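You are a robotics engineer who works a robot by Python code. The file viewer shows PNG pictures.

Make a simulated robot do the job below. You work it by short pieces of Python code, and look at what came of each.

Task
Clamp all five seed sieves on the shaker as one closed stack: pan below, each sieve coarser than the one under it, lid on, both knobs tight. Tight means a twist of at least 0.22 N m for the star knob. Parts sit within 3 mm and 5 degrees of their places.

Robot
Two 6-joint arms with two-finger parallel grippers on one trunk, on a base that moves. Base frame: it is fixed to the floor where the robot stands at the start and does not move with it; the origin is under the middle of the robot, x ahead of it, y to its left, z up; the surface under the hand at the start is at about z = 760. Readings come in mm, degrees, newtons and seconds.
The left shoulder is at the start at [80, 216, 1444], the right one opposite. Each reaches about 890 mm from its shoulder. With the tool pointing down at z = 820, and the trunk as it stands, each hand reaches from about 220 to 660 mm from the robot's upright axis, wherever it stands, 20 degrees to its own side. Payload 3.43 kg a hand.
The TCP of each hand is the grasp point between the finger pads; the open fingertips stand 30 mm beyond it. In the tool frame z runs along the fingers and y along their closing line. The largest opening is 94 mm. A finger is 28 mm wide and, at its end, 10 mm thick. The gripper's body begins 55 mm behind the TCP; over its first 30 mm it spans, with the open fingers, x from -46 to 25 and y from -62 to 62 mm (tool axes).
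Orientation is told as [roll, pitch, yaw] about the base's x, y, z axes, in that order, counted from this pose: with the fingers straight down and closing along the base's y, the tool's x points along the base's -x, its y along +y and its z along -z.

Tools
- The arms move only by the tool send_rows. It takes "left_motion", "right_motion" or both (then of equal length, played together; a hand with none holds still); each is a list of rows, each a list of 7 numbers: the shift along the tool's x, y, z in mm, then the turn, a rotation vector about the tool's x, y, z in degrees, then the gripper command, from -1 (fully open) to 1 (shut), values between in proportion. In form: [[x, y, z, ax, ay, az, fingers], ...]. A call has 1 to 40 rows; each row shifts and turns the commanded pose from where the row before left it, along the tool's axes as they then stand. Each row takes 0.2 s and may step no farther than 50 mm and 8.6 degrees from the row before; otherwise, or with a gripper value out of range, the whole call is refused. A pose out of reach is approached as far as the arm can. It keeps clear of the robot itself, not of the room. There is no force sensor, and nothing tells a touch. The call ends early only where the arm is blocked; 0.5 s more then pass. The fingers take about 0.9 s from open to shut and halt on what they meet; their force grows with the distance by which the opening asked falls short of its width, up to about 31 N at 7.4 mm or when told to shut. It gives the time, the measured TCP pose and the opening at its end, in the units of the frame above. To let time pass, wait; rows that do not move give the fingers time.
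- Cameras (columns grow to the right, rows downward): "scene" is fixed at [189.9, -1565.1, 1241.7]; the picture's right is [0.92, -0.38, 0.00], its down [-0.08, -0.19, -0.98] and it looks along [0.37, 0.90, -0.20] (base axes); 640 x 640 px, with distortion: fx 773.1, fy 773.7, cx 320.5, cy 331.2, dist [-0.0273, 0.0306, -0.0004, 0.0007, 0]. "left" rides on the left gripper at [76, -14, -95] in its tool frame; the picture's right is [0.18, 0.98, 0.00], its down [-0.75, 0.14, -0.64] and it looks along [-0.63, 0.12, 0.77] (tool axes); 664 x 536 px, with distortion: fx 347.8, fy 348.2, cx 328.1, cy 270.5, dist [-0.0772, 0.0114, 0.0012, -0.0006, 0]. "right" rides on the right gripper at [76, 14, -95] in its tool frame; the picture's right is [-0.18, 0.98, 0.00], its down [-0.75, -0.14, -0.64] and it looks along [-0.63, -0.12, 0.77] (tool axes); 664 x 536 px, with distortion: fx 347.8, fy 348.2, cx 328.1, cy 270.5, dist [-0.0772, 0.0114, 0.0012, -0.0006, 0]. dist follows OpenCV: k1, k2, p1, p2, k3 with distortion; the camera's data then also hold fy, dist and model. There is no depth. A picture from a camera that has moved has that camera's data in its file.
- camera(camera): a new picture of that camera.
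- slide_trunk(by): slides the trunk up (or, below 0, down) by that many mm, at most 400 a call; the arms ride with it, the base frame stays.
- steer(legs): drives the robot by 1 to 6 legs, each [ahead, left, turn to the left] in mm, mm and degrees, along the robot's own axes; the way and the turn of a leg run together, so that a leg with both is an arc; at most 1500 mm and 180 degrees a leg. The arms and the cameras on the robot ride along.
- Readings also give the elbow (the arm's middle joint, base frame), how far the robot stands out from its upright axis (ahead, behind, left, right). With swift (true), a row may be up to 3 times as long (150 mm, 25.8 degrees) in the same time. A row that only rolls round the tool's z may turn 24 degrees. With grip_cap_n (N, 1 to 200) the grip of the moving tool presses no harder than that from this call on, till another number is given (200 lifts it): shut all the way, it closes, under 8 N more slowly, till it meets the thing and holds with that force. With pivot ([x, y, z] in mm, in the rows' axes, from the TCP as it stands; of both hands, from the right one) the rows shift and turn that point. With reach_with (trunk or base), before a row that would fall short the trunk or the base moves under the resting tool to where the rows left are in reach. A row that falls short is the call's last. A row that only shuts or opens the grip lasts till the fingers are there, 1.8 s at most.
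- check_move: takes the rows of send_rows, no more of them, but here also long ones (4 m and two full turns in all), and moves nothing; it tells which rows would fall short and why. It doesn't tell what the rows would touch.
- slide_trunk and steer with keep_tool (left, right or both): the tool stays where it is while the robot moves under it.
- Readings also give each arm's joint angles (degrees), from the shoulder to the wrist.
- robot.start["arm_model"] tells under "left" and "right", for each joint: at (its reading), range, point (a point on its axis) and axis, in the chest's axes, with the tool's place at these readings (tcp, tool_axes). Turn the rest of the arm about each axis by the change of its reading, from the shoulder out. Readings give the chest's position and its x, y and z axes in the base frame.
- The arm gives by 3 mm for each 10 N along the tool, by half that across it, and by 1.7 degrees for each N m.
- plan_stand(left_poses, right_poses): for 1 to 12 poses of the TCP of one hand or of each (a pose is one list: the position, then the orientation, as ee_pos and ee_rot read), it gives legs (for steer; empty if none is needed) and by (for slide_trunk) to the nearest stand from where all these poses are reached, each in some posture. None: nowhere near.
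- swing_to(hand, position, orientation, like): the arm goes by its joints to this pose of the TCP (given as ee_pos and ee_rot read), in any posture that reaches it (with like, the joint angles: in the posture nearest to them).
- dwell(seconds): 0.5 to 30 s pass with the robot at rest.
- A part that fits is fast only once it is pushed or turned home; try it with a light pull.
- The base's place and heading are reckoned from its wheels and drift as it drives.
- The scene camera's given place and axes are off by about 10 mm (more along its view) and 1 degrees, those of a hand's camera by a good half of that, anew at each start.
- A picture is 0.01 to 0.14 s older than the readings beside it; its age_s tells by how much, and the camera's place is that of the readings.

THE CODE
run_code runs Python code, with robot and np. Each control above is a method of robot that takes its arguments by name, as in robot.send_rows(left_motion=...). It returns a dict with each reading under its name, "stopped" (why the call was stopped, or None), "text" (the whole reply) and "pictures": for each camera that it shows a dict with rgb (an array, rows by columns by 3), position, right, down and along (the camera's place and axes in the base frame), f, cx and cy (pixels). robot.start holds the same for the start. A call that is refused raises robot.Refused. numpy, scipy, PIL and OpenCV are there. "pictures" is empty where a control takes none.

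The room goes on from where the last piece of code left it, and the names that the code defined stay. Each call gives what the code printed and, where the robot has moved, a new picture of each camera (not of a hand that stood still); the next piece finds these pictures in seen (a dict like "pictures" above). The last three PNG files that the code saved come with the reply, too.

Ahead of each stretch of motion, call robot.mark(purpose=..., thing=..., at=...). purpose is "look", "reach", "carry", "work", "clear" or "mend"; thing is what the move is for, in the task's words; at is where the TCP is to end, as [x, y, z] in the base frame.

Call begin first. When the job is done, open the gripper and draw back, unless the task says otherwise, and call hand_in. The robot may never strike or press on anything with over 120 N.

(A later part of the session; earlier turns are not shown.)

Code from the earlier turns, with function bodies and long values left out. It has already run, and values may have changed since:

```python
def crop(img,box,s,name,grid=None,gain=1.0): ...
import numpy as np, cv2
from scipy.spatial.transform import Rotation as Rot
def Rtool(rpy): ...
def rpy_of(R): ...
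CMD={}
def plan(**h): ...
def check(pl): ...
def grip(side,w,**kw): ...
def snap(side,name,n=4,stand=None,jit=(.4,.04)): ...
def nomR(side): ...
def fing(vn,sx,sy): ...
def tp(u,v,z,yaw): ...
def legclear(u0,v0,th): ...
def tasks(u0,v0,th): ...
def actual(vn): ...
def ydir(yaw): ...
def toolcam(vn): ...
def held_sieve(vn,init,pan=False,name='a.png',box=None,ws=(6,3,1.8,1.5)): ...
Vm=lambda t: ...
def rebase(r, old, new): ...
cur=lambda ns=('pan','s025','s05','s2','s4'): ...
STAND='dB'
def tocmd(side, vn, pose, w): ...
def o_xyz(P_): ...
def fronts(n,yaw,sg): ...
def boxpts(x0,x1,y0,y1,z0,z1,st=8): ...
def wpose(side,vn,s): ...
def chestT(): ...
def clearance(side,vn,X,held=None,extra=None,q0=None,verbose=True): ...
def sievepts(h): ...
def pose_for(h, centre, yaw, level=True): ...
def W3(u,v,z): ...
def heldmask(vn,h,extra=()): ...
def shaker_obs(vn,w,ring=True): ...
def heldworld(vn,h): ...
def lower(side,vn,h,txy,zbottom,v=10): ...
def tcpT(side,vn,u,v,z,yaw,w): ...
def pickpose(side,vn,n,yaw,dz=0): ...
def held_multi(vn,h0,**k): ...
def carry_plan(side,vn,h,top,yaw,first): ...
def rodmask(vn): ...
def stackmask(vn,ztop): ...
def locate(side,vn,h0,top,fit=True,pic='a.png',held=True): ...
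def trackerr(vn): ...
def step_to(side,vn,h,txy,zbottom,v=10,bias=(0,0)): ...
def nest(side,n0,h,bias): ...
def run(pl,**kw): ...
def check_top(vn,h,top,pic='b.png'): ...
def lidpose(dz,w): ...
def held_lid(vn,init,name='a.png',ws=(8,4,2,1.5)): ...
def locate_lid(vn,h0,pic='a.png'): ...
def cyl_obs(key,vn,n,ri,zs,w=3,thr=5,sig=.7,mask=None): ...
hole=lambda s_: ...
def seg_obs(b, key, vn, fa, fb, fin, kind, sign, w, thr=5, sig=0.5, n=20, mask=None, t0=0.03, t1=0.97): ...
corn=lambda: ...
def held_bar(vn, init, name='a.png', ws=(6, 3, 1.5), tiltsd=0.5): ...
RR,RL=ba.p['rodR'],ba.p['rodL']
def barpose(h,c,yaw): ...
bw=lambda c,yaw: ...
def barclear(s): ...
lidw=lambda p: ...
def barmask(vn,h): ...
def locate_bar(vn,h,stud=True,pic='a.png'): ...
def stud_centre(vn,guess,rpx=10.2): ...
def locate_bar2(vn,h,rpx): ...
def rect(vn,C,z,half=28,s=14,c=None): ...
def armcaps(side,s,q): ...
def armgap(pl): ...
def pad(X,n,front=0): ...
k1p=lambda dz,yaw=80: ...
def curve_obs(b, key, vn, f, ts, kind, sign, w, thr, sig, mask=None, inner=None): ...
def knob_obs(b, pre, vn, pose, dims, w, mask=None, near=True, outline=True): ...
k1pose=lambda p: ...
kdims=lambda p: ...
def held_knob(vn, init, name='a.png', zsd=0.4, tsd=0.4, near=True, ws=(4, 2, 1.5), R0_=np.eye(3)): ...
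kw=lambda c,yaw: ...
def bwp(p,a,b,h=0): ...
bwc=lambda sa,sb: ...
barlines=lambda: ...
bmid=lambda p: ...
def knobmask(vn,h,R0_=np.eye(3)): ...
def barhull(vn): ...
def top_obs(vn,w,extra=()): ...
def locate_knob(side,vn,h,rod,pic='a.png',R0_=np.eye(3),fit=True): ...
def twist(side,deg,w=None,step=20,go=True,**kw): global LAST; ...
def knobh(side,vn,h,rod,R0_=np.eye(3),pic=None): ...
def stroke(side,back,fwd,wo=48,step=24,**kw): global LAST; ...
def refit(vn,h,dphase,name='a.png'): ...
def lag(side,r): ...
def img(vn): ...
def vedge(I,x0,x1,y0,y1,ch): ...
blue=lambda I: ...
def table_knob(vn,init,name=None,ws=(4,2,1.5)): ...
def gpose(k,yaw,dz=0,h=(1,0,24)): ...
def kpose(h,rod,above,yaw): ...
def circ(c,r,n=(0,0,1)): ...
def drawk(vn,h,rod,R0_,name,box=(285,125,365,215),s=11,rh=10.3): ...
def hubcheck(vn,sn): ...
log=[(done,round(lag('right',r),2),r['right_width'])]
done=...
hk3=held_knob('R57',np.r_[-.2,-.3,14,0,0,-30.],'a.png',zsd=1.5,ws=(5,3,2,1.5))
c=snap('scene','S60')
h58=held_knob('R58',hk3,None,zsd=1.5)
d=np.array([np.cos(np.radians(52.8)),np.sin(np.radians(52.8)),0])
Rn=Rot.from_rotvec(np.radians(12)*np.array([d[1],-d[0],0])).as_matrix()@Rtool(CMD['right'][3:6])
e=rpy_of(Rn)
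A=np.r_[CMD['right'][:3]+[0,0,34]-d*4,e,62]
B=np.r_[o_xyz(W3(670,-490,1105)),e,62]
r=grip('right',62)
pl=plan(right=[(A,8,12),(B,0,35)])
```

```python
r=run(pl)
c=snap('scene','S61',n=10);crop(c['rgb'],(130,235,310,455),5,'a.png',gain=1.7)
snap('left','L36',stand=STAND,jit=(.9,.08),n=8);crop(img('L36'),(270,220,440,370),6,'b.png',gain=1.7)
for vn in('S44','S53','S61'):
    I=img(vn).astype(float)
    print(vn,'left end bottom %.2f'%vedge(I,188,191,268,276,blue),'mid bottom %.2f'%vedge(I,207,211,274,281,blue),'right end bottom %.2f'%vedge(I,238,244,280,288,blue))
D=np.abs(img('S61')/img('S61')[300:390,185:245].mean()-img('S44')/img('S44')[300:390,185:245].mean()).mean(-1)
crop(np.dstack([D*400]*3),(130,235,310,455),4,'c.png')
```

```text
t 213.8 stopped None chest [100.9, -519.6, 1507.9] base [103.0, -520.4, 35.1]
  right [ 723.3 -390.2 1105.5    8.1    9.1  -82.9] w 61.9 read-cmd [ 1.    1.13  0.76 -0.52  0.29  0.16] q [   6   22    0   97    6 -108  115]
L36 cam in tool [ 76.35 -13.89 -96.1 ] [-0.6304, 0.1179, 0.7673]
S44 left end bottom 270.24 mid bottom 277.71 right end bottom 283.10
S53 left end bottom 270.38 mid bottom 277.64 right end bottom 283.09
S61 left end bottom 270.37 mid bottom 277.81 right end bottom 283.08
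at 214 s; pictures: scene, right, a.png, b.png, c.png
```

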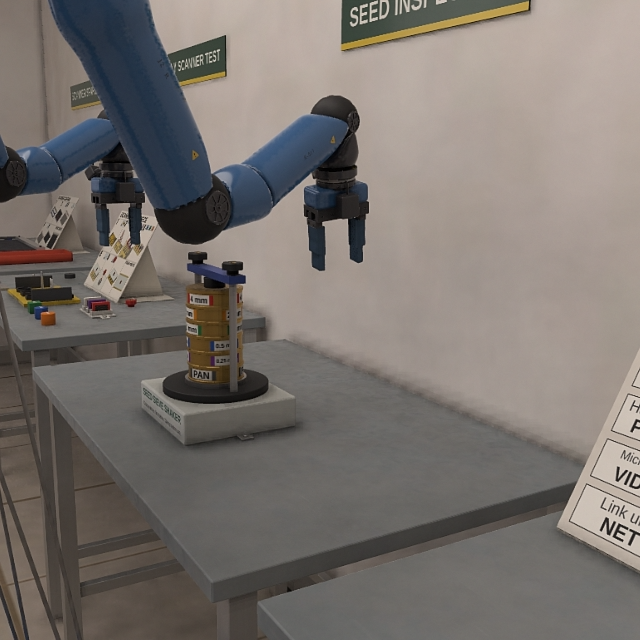

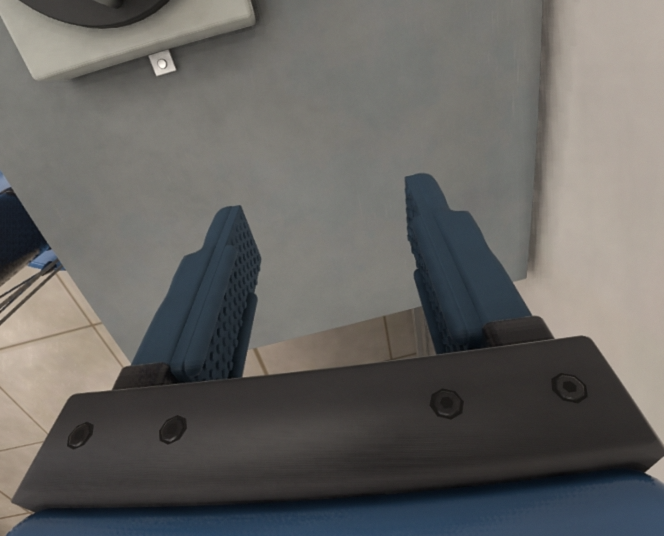

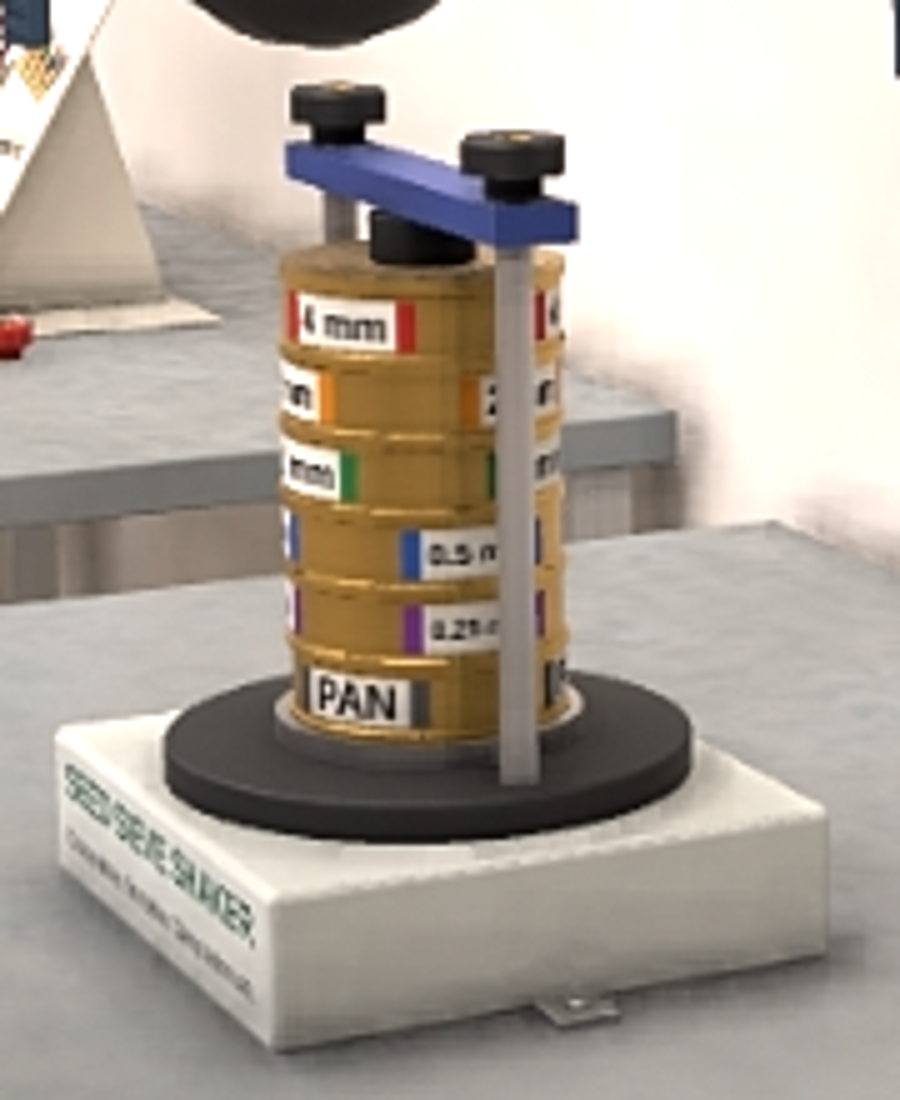

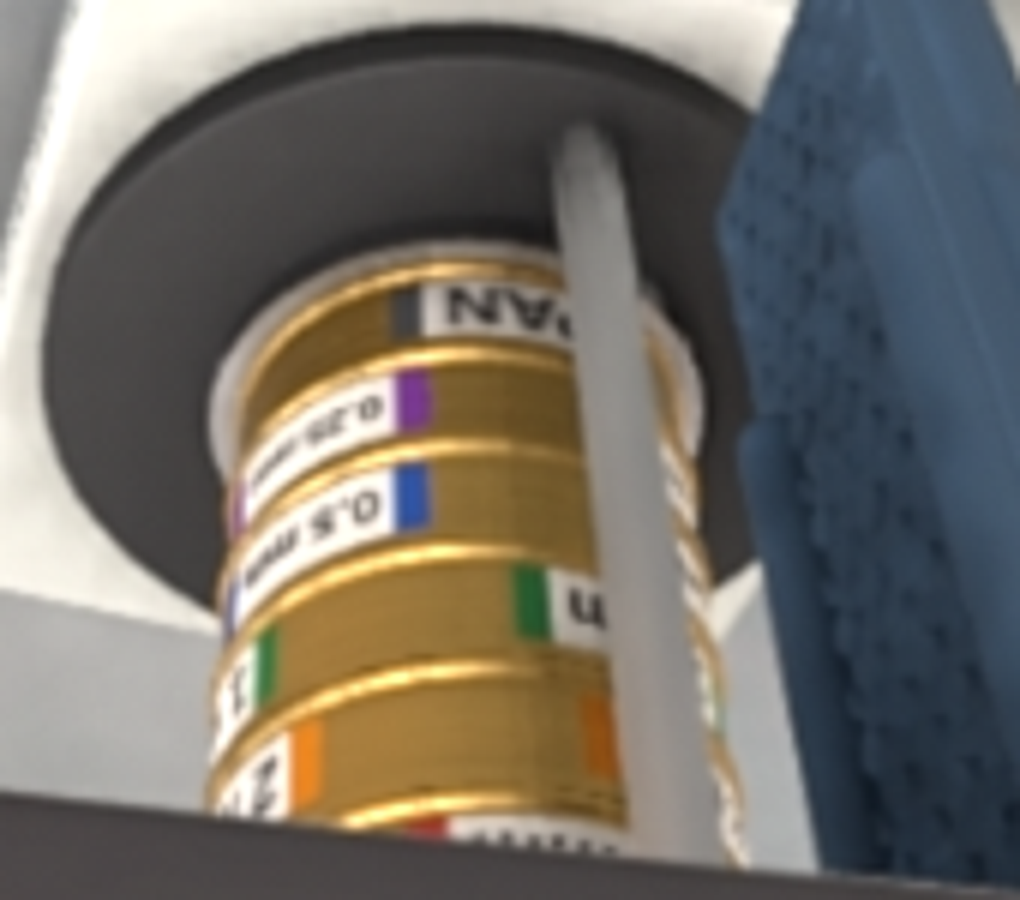

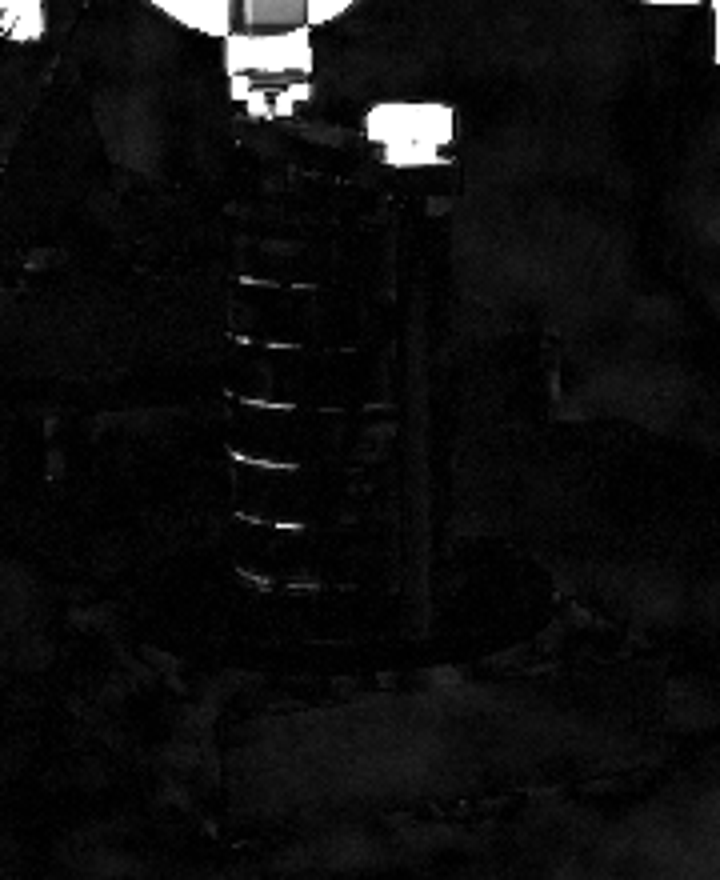

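Request:
hand_in()

```text
Handed in.
```

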